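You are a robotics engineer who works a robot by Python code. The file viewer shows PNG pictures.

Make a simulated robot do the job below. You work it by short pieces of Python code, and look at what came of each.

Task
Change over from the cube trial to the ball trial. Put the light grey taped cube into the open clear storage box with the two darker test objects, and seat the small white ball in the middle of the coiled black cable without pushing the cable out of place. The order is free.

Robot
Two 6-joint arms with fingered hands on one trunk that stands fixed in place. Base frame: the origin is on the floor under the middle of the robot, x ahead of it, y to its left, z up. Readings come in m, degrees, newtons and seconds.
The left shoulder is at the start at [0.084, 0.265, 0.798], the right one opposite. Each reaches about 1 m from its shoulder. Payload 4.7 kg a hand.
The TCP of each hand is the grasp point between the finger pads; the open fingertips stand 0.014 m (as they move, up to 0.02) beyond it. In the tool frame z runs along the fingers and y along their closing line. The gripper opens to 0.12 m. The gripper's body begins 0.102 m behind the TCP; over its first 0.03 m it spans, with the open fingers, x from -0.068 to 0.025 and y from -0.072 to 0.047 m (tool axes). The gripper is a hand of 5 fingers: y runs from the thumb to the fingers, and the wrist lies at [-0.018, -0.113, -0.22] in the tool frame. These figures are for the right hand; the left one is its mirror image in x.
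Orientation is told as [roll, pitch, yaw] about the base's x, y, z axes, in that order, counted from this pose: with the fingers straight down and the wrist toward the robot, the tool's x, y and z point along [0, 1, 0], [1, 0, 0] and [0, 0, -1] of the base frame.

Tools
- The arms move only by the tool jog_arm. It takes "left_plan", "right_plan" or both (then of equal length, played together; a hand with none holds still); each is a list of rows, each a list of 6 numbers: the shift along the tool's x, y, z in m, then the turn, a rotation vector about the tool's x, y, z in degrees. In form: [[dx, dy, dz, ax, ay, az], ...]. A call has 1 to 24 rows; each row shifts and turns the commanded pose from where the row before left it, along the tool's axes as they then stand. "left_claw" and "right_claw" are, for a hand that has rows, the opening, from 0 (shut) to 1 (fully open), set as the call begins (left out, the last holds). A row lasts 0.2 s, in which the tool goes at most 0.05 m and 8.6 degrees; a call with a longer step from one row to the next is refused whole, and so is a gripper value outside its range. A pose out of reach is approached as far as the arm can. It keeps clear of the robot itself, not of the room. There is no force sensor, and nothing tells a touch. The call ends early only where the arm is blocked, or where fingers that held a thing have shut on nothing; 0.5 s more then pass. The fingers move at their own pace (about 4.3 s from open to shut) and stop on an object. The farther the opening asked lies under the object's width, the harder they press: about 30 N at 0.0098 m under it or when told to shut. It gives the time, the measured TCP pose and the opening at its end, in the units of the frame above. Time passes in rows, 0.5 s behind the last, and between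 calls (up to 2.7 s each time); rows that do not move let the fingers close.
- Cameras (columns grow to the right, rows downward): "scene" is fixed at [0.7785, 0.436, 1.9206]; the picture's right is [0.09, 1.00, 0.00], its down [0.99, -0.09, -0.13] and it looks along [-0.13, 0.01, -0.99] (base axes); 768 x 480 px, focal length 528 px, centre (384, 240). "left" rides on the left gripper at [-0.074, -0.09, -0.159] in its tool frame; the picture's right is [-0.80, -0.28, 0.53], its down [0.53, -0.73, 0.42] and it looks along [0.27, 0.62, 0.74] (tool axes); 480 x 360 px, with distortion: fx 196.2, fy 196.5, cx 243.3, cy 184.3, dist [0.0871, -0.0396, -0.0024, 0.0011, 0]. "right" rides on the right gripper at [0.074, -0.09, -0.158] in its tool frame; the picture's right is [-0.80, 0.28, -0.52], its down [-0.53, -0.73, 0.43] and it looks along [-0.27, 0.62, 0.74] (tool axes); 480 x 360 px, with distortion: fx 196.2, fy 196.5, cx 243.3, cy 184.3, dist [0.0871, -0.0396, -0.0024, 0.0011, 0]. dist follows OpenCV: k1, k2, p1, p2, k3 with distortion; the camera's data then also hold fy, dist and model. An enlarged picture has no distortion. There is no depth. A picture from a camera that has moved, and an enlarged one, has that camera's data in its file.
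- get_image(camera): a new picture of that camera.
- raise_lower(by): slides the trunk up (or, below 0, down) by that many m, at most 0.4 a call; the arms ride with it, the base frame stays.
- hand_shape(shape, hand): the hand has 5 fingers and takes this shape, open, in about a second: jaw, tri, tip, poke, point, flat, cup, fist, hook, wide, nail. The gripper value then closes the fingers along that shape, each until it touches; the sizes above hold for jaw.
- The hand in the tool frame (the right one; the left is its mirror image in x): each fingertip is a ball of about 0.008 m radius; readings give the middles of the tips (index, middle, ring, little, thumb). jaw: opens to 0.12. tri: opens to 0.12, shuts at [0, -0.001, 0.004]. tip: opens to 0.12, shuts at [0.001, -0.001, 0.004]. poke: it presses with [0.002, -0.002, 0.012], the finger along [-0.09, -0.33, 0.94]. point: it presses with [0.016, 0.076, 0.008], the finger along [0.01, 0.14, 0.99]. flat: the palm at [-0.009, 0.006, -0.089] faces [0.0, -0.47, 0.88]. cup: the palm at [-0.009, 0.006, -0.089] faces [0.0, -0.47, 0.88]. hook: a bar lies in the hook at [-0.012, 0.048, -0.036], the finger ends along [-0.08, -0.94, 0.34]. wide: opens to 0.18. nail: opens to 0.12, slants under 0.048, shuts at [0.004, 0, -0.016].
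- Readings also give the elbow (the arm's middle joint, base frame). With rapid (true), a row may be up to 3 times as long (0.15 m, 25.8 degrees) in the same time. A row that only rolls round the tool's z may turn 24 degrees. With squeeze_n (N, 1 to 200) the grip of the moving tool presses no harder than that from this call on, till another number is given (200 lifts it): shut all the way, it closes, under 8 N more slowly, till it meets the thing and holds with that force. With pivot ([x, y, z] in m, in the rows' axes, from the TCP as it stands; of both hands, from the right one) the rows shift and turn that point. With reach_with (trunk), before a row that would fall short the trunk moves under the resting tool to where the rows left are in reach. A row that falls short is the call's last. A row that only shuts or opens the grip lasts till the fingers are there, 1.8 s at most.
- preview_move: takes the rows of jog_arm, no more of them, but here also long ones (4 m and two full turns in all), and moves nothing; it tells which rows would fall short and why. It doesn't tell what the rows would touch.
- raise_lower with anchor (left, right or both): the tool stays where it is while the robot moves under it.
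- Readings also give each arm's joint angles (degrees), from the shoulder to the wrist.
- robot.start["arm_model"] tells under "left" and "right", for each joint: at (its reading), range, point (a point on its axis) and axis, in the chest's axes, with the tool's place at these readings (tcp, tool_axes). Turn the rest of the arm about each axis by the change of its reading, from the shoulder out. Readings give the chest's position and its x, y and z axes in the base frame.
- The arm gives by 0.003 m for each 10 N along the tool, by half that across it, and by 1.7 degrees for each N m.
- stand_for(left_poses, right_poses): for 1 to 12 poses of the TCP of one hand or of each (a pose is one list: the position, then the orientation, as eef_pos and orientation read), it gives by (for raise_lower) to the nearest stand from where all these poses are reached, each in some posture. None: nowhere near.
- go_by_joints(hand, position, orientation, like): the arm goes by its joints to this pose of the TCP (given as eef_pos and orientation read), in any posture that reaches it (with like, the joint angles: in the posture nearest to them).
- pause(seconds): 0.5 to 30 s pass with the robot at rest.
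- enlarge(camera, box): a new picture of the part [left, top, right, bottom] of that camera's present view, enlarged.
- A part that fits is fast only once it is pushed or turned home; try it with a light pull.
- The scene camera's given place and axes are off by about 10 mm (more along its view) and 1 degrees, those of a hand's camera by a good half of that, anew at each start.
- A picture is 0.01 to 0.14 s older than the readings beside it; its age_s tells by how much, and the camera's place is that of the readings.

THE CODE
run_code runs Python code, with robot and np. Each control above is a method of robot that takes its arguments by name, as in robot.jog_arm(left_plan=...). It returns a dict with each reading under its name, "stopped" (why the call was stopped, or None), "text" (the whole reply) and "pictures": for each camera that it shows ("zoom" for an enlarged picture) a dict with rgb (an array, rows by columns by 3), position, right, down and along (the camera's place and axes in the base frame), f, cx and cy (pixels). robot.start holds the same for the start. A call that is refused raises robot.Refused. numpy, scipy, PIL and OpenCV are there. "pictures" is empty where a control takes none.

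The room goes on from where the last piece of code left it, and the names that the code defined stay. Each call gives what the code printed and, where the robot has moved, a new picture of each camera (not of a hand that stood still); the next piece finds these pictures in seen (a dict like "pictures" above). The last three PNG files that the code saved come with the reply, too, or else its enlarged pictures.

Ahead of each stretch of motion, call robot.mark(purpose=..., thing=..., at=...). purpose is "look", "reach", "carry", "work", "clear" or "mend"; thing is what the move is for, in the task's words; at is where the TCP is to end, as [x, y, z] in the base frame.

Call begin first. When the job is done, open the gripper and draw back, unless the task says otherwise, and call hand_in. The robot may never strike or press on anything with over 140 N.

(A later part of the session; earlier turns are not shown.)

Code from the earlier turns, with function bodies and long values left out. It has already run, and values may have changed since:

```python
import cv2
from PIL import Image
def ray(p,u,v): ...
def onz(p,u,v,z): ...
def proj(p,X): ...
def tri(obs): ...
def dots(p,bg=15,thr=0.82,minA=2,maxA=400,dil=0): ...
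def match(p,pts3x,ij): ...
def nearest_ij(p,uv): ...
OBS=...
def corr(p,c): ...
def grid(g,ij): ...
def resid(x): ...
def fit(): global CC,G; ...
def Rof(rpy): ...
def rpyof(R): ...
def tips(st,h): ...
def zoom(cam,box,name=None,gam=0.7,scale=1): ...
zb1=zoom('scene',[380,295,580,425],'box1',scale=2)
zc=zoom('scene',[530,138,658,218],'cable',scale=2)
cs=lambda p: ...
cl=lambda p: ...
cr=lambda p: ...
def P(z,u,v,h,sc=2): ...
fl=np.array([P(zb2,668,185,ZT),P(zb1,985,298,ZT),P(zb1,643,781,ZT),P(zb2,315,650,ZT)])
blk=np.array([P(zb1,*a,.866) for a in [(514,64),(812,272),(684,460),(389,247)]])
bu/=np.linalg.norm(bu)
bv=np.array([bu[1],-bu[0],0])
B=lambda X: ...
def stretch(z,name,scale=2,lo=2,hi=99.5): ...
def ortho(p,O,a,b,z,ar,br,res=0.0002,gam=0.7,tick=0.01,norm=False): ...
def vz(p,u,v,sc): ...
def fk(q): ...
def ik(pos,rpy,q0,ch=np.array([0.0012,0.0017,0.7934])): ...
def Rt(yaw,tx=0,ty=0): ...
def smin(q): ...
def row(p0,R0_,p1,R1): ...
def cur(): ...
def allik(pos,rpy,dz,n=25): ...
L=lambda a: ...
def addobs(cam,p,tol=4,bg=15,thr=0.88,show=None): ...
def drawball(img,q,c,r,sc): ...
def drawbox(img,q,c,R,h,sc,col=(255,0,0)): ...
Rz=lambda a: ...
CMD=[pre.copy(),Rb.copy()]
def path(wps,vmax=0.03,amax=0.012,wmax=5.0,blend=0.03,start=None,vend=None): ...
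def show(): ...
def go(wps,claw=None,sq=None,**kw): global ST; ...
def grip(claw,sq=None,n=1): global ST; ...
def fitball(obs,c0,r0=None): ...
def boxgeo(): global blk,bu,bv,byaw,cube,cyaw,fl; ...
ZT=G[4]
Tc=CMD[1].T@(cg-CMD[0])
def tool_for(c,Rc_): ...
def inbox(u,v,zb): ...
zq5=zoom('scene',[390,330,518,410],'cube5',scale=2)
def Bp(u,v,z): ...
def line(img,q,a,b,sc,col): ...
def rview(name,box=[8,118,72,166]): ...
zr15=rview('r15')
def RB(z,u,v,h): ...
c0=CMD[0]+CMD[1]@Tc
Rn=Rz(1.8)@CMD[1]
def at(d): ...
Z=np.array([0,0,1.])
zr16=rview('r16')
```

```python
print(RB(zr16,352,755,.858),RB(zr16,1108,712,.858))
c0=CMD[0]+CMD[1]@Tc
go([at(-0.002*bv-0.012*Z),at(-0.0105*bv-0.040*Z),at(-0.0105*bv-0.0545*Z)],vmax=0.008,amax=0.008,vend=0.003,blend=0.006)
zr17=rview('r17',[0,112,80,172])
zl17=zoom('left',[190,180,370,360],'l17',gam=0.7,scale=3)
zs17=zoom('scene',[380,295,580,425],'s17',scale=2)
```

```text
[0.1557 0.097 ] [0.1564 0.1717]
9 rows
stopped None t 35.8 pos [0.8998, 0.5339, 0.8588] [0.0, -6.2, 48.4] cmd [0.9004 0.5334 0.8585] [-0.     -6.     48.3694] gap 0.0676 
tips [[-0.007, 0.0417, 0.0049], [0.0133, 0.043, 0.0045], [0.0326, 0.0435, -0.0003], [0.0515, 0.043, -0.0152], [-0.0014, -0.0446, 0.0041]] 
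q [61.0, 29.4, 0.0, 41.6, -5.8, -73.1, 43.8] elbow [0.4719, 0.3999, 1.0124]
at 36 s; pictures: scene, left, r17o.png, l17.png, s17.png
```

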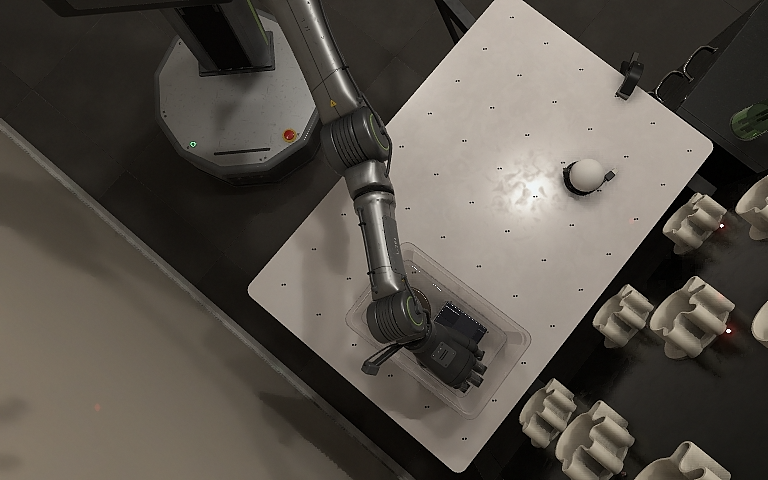

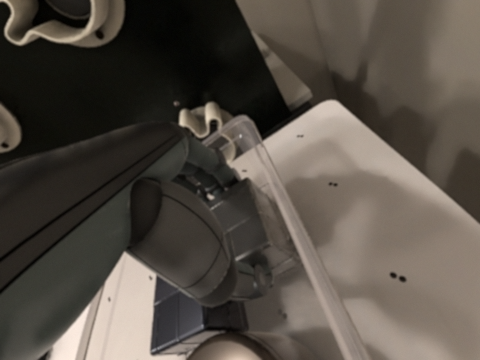

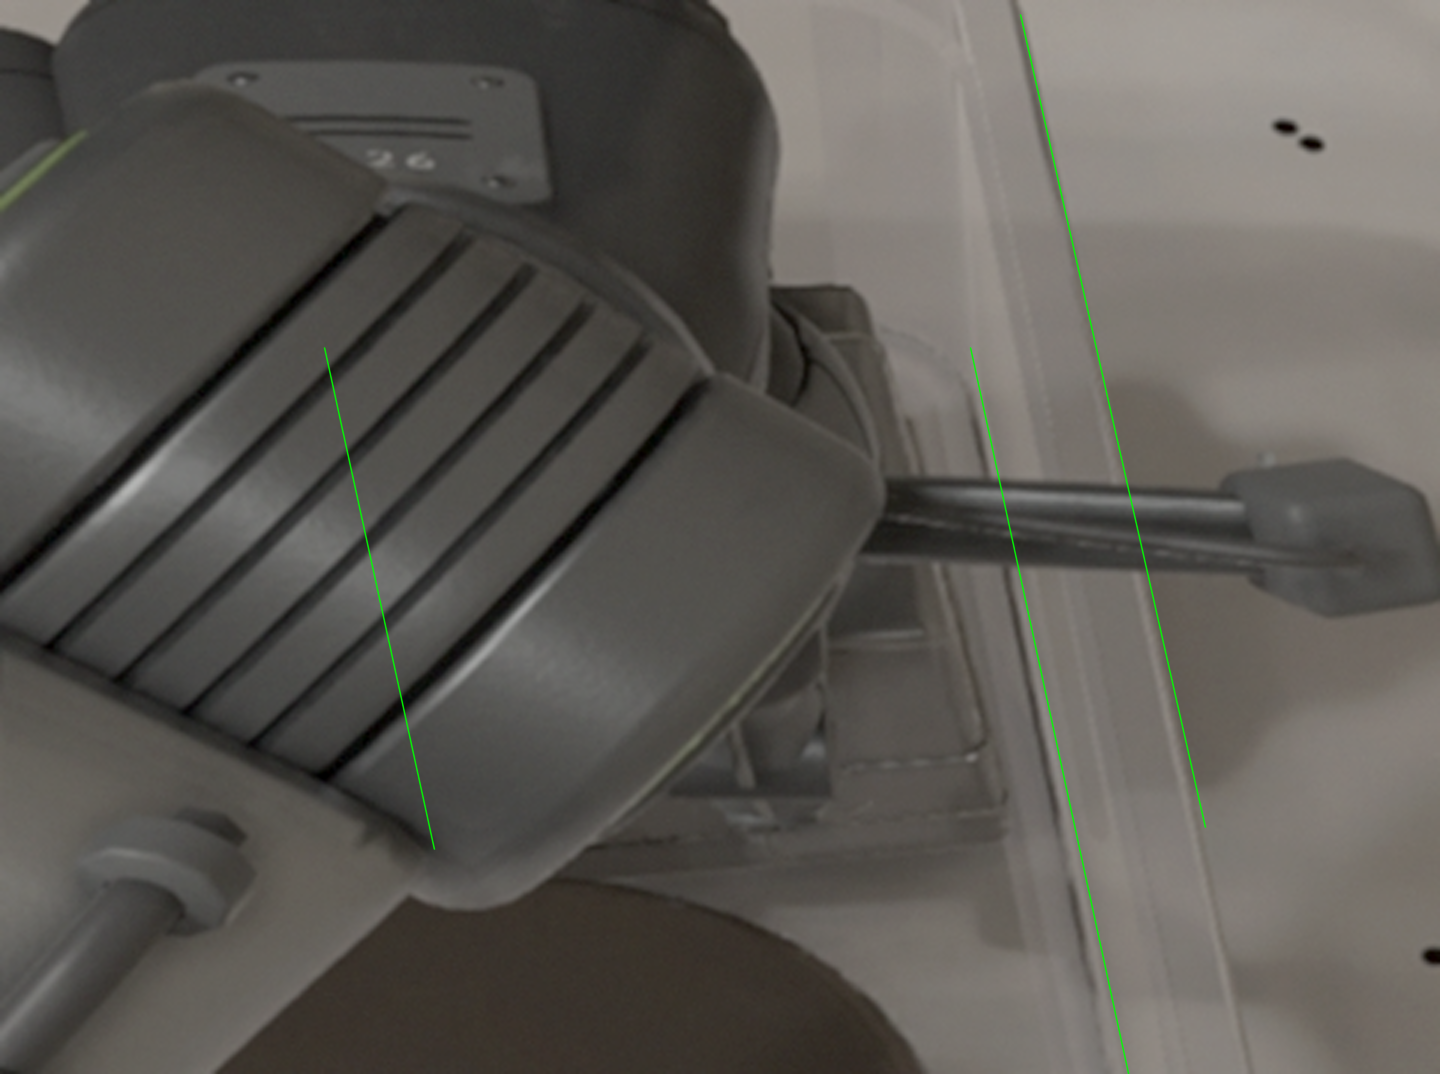

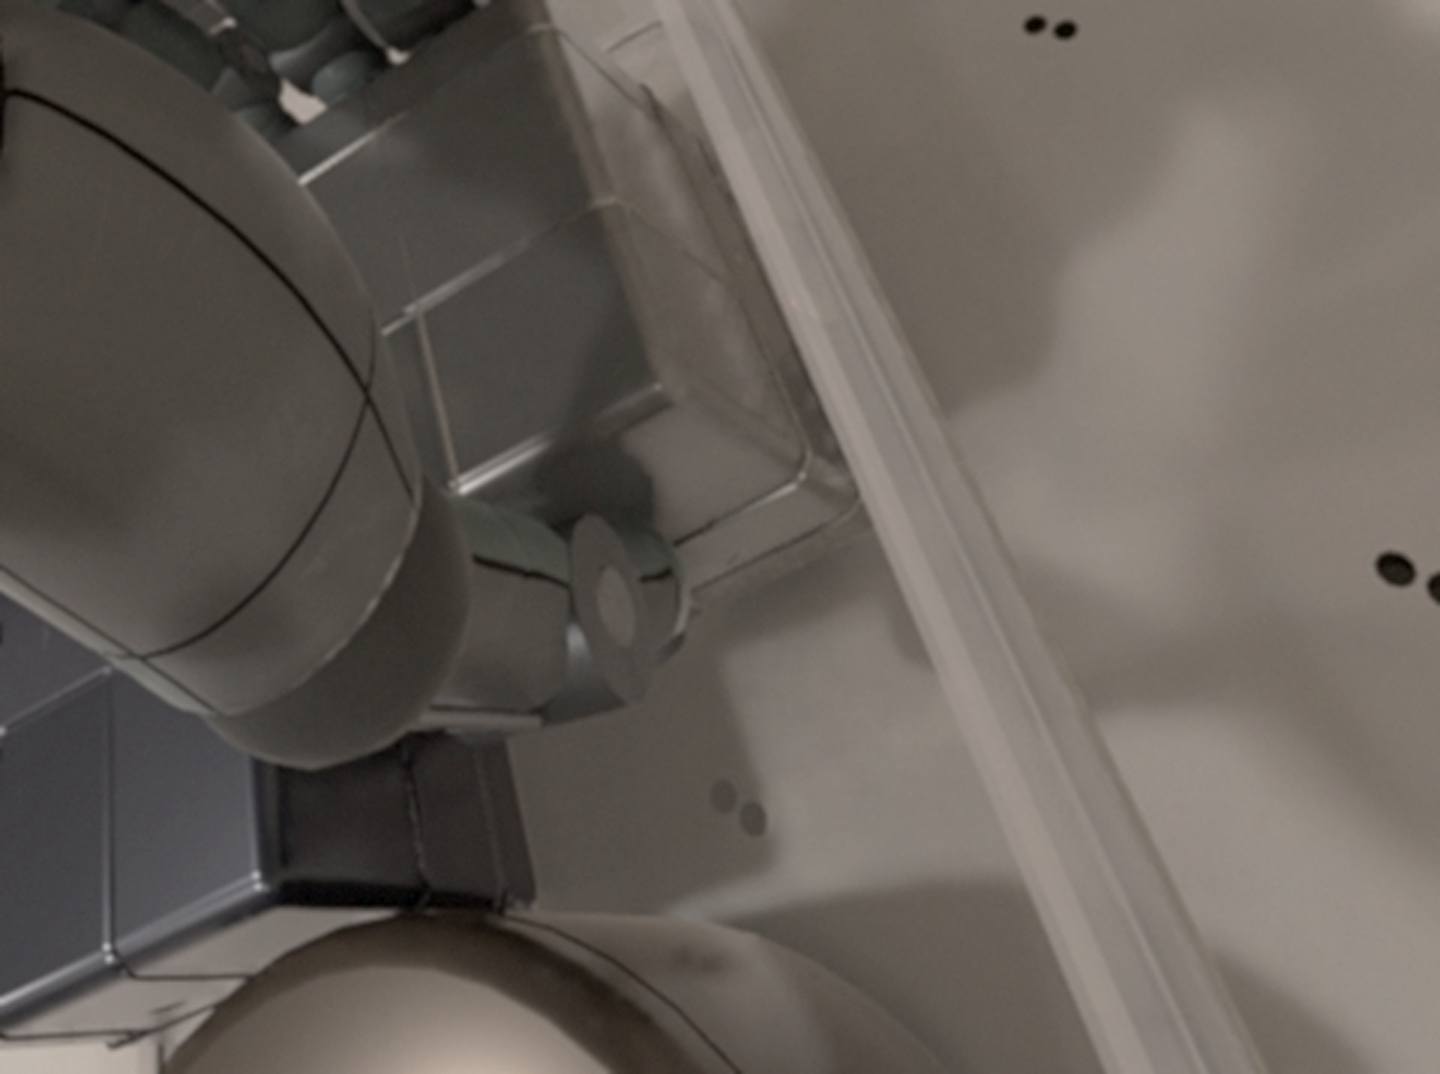

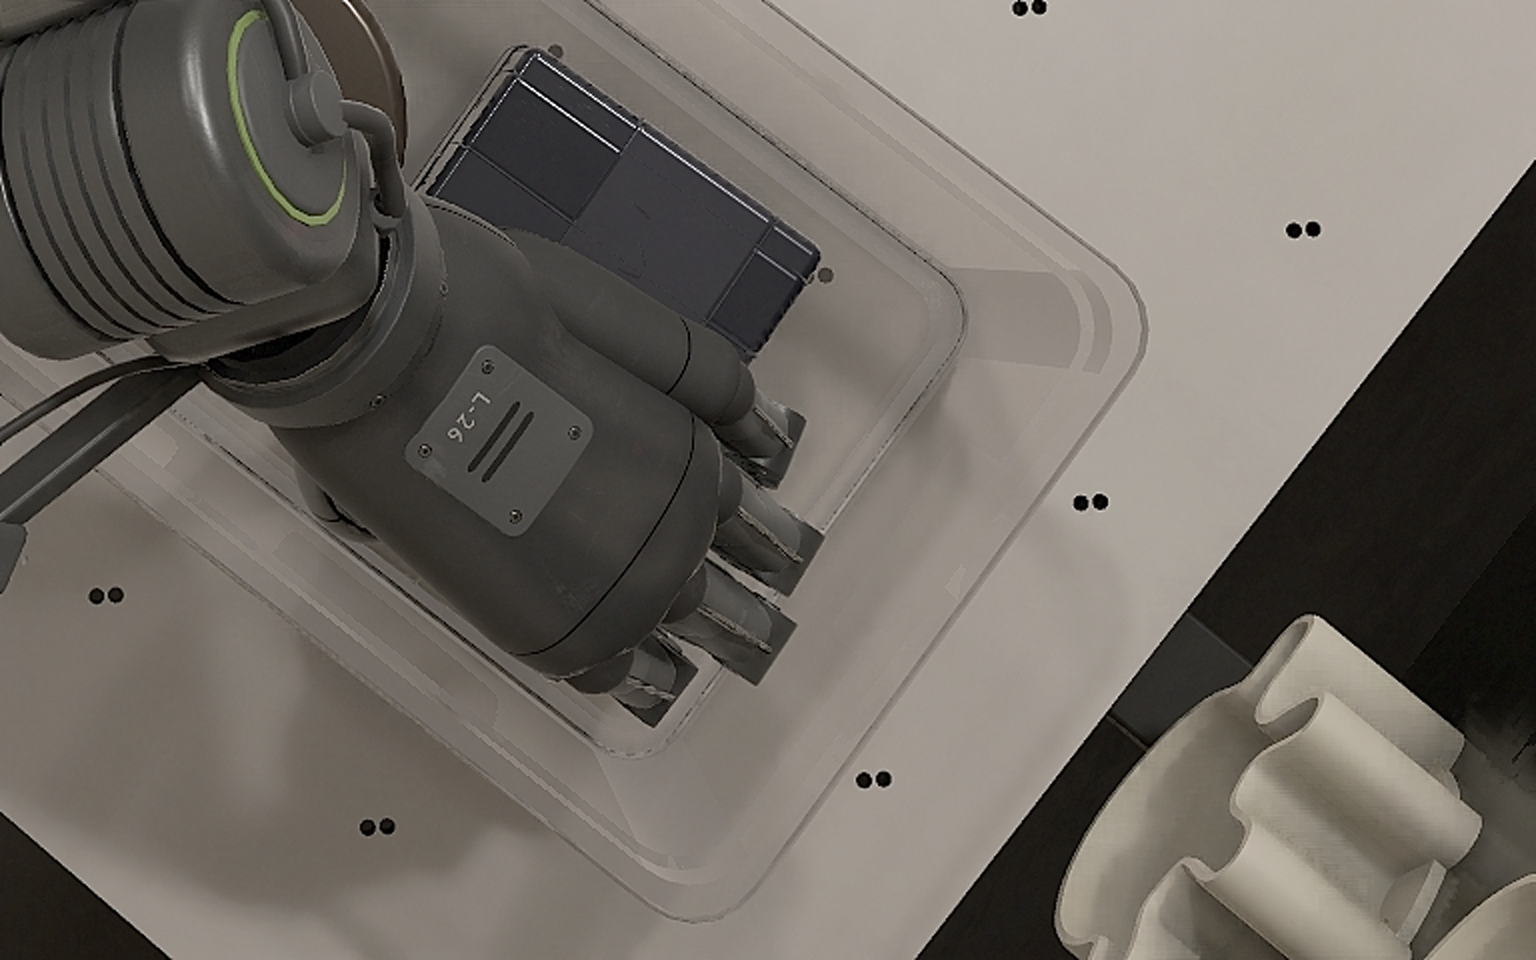

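```python
end=np.array([0.76,0.62,1.02])
robot.mark(purpose='clear',thing='light grey taped cube',at=L(end))
grip(0.088/0.12)
go([(CMD[0]+[0,0,.15],Rn),(end,Rn)],vmax=0.035,amax=0.01,blend=0.05)
zs18=zoom('scene',[330,240,560,425],'s18',scale=2)
zc5=zoom('scene',[530,138,658,218],'c5',scale=2)
zr18=zoom('right',[0,100,100,200],'r18',scale=2)
```

```text
stopped None t 37.2 pos [0.8997, 0.5338, 0.8587] [0.1, -6.1, 48.2] cmd [0.9004 0.5334 0.8585] [-0.     -6.     48.3694] gap 0.0886 
tips [[-0.0065, 0.052, 0.0046], [0.013, 0.0532, 0.0045], [0.0325, 0.053, -0.0004], [0.0506, 0.0549, -0.0157], [0.0001, -0.0535, 0.004]] 
q [61.0, 29.4, 0.0, 41.6, -5.9, -73.1, 43.8] elbow [0.4719, 0.3999, 1.0124]
13 rows
stopped None t 41.0 pos [0.7611, 0.6193, 1.0188] [0.1, -6.1, 48.2] cmd [0.76 0.62 1.02] [-0.     -6.     48.3694] gap 0.0885 
tips [[-0.0065, 0.052, 0.0046], [0.013, 0.0532, 0.0045], [0.0325, 0.053, -0.0004], [0.0506, 0.0549, -0.0157], [0.0001, -0.0535, 0.004]] 
q [52.1, 48.9, 0.0, 78.6, 13.5, -101.8, 38.9] elbow [0.3924, 0.5376, 1.0289]
at 41 s; pictures: scene, left, s18.png, c5.png, r18.png
```

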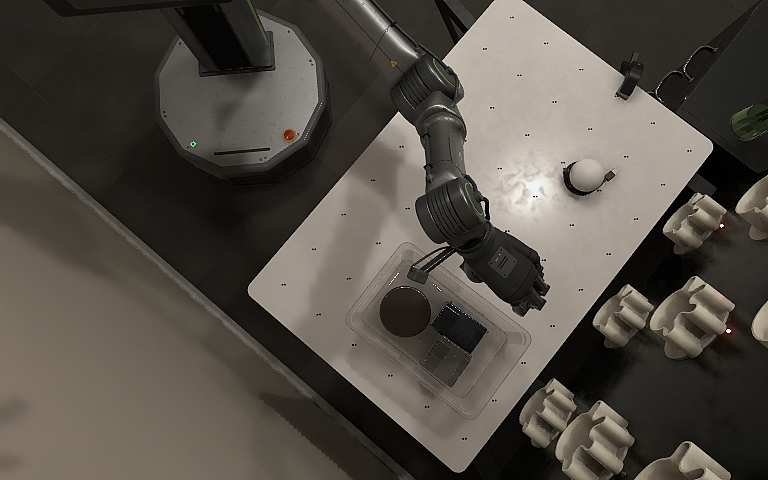

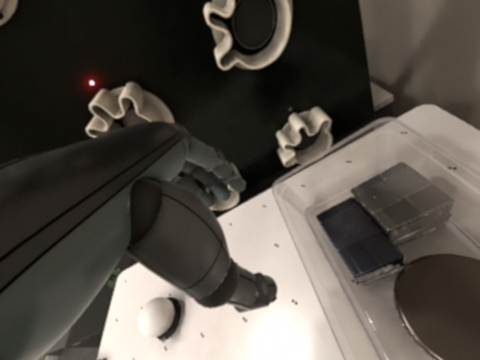

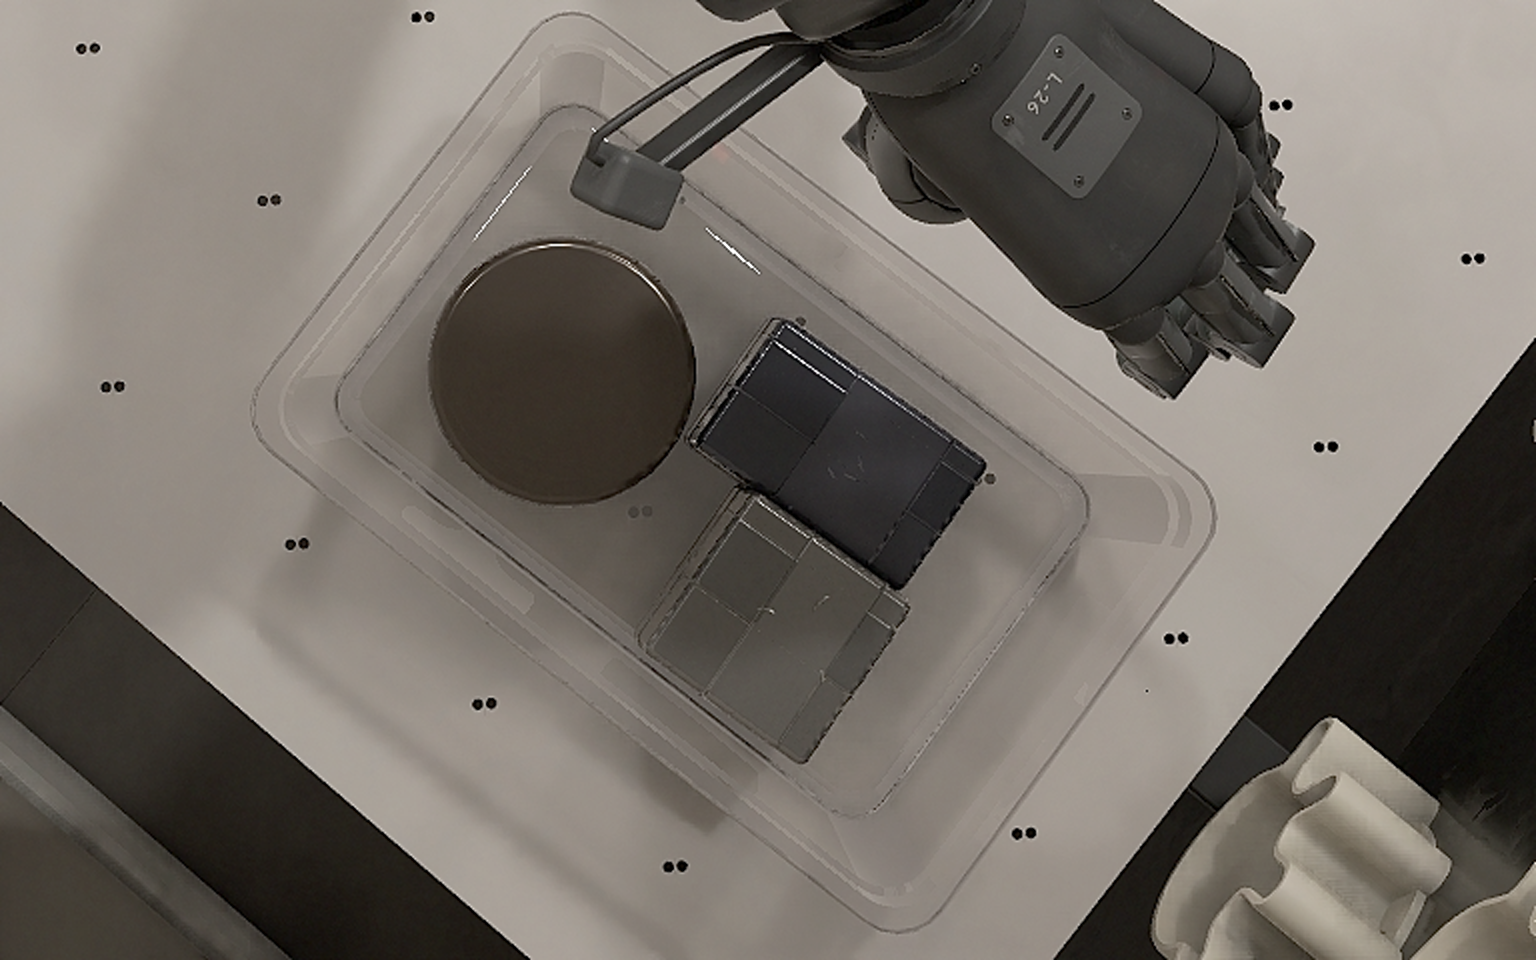

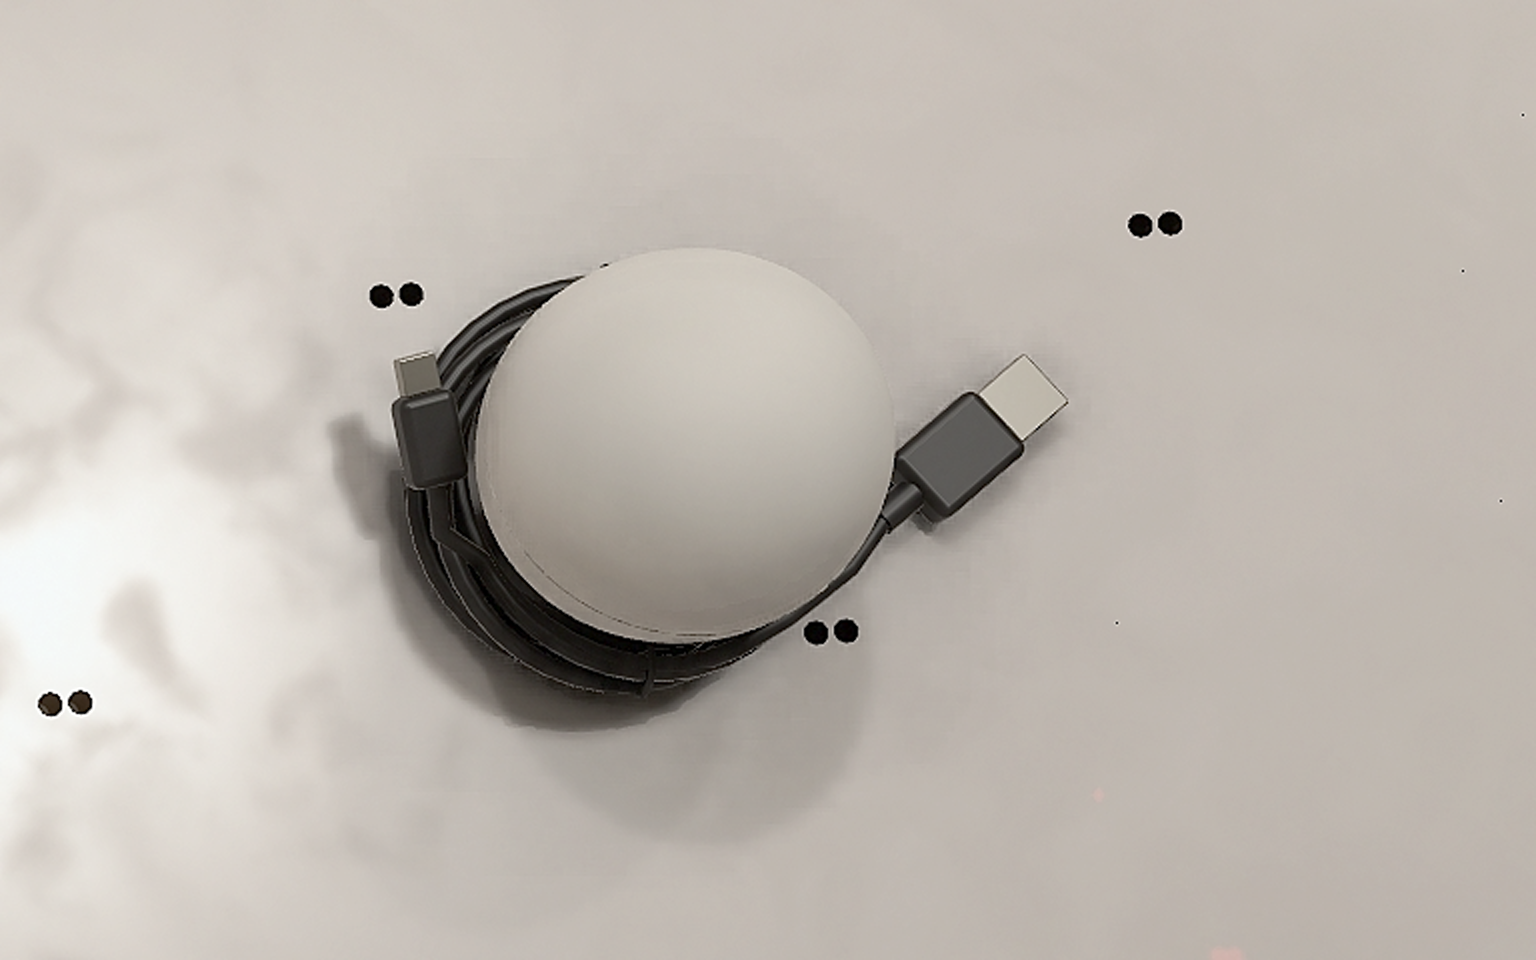

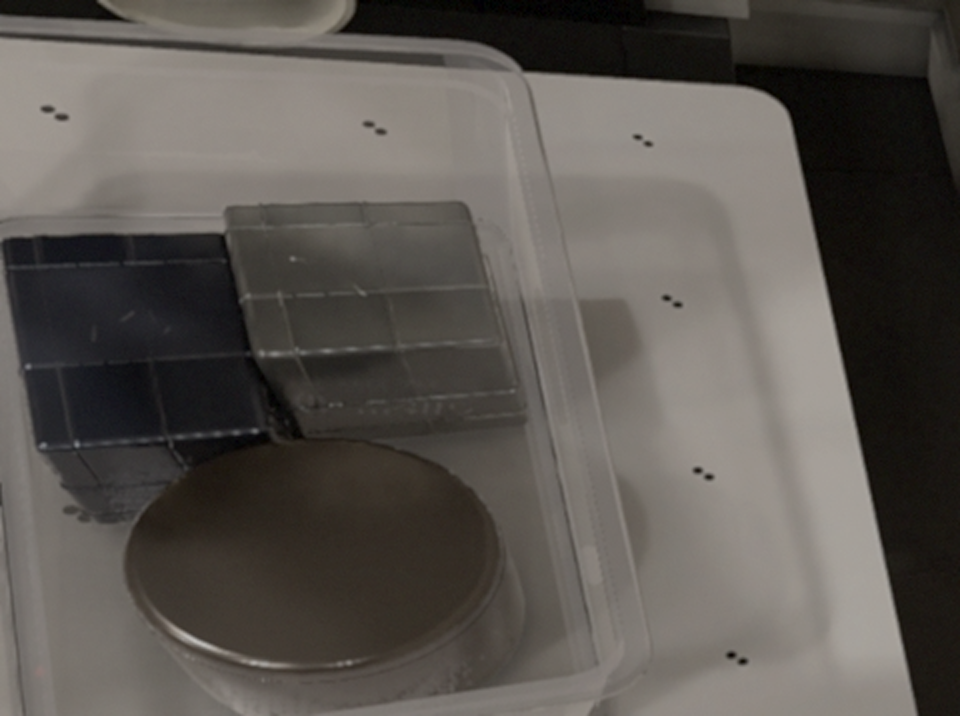

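```python
b=P(zc5,686,445,ZT+.035);c=P(zc,619,482,ZT+.007);print('ball off coil centre',(b-c)[:2])
print('cube top',tri([(cs(zs18),751/2,623/2),(cr(zr18),386/2,292/2)]),'table',ZT)
print('block shift',np.linalg.norm(P(zs18,812,441,.865)-P(zb1,557,243,.865)))
```

```text
ball off coil centre [0.0005 0.0018]
cube top (array([0.8912, 0.527 , 0.8744]), [np.float64(0.0001327336943870835), np.float64(0.00013273369438721497)]) table 0.7983486946013164
block shift 0.007192018847852831
at 41 s; pictures: none, as the robot has not moved
```

Request:
hand_in()

```text
Handed in.
```

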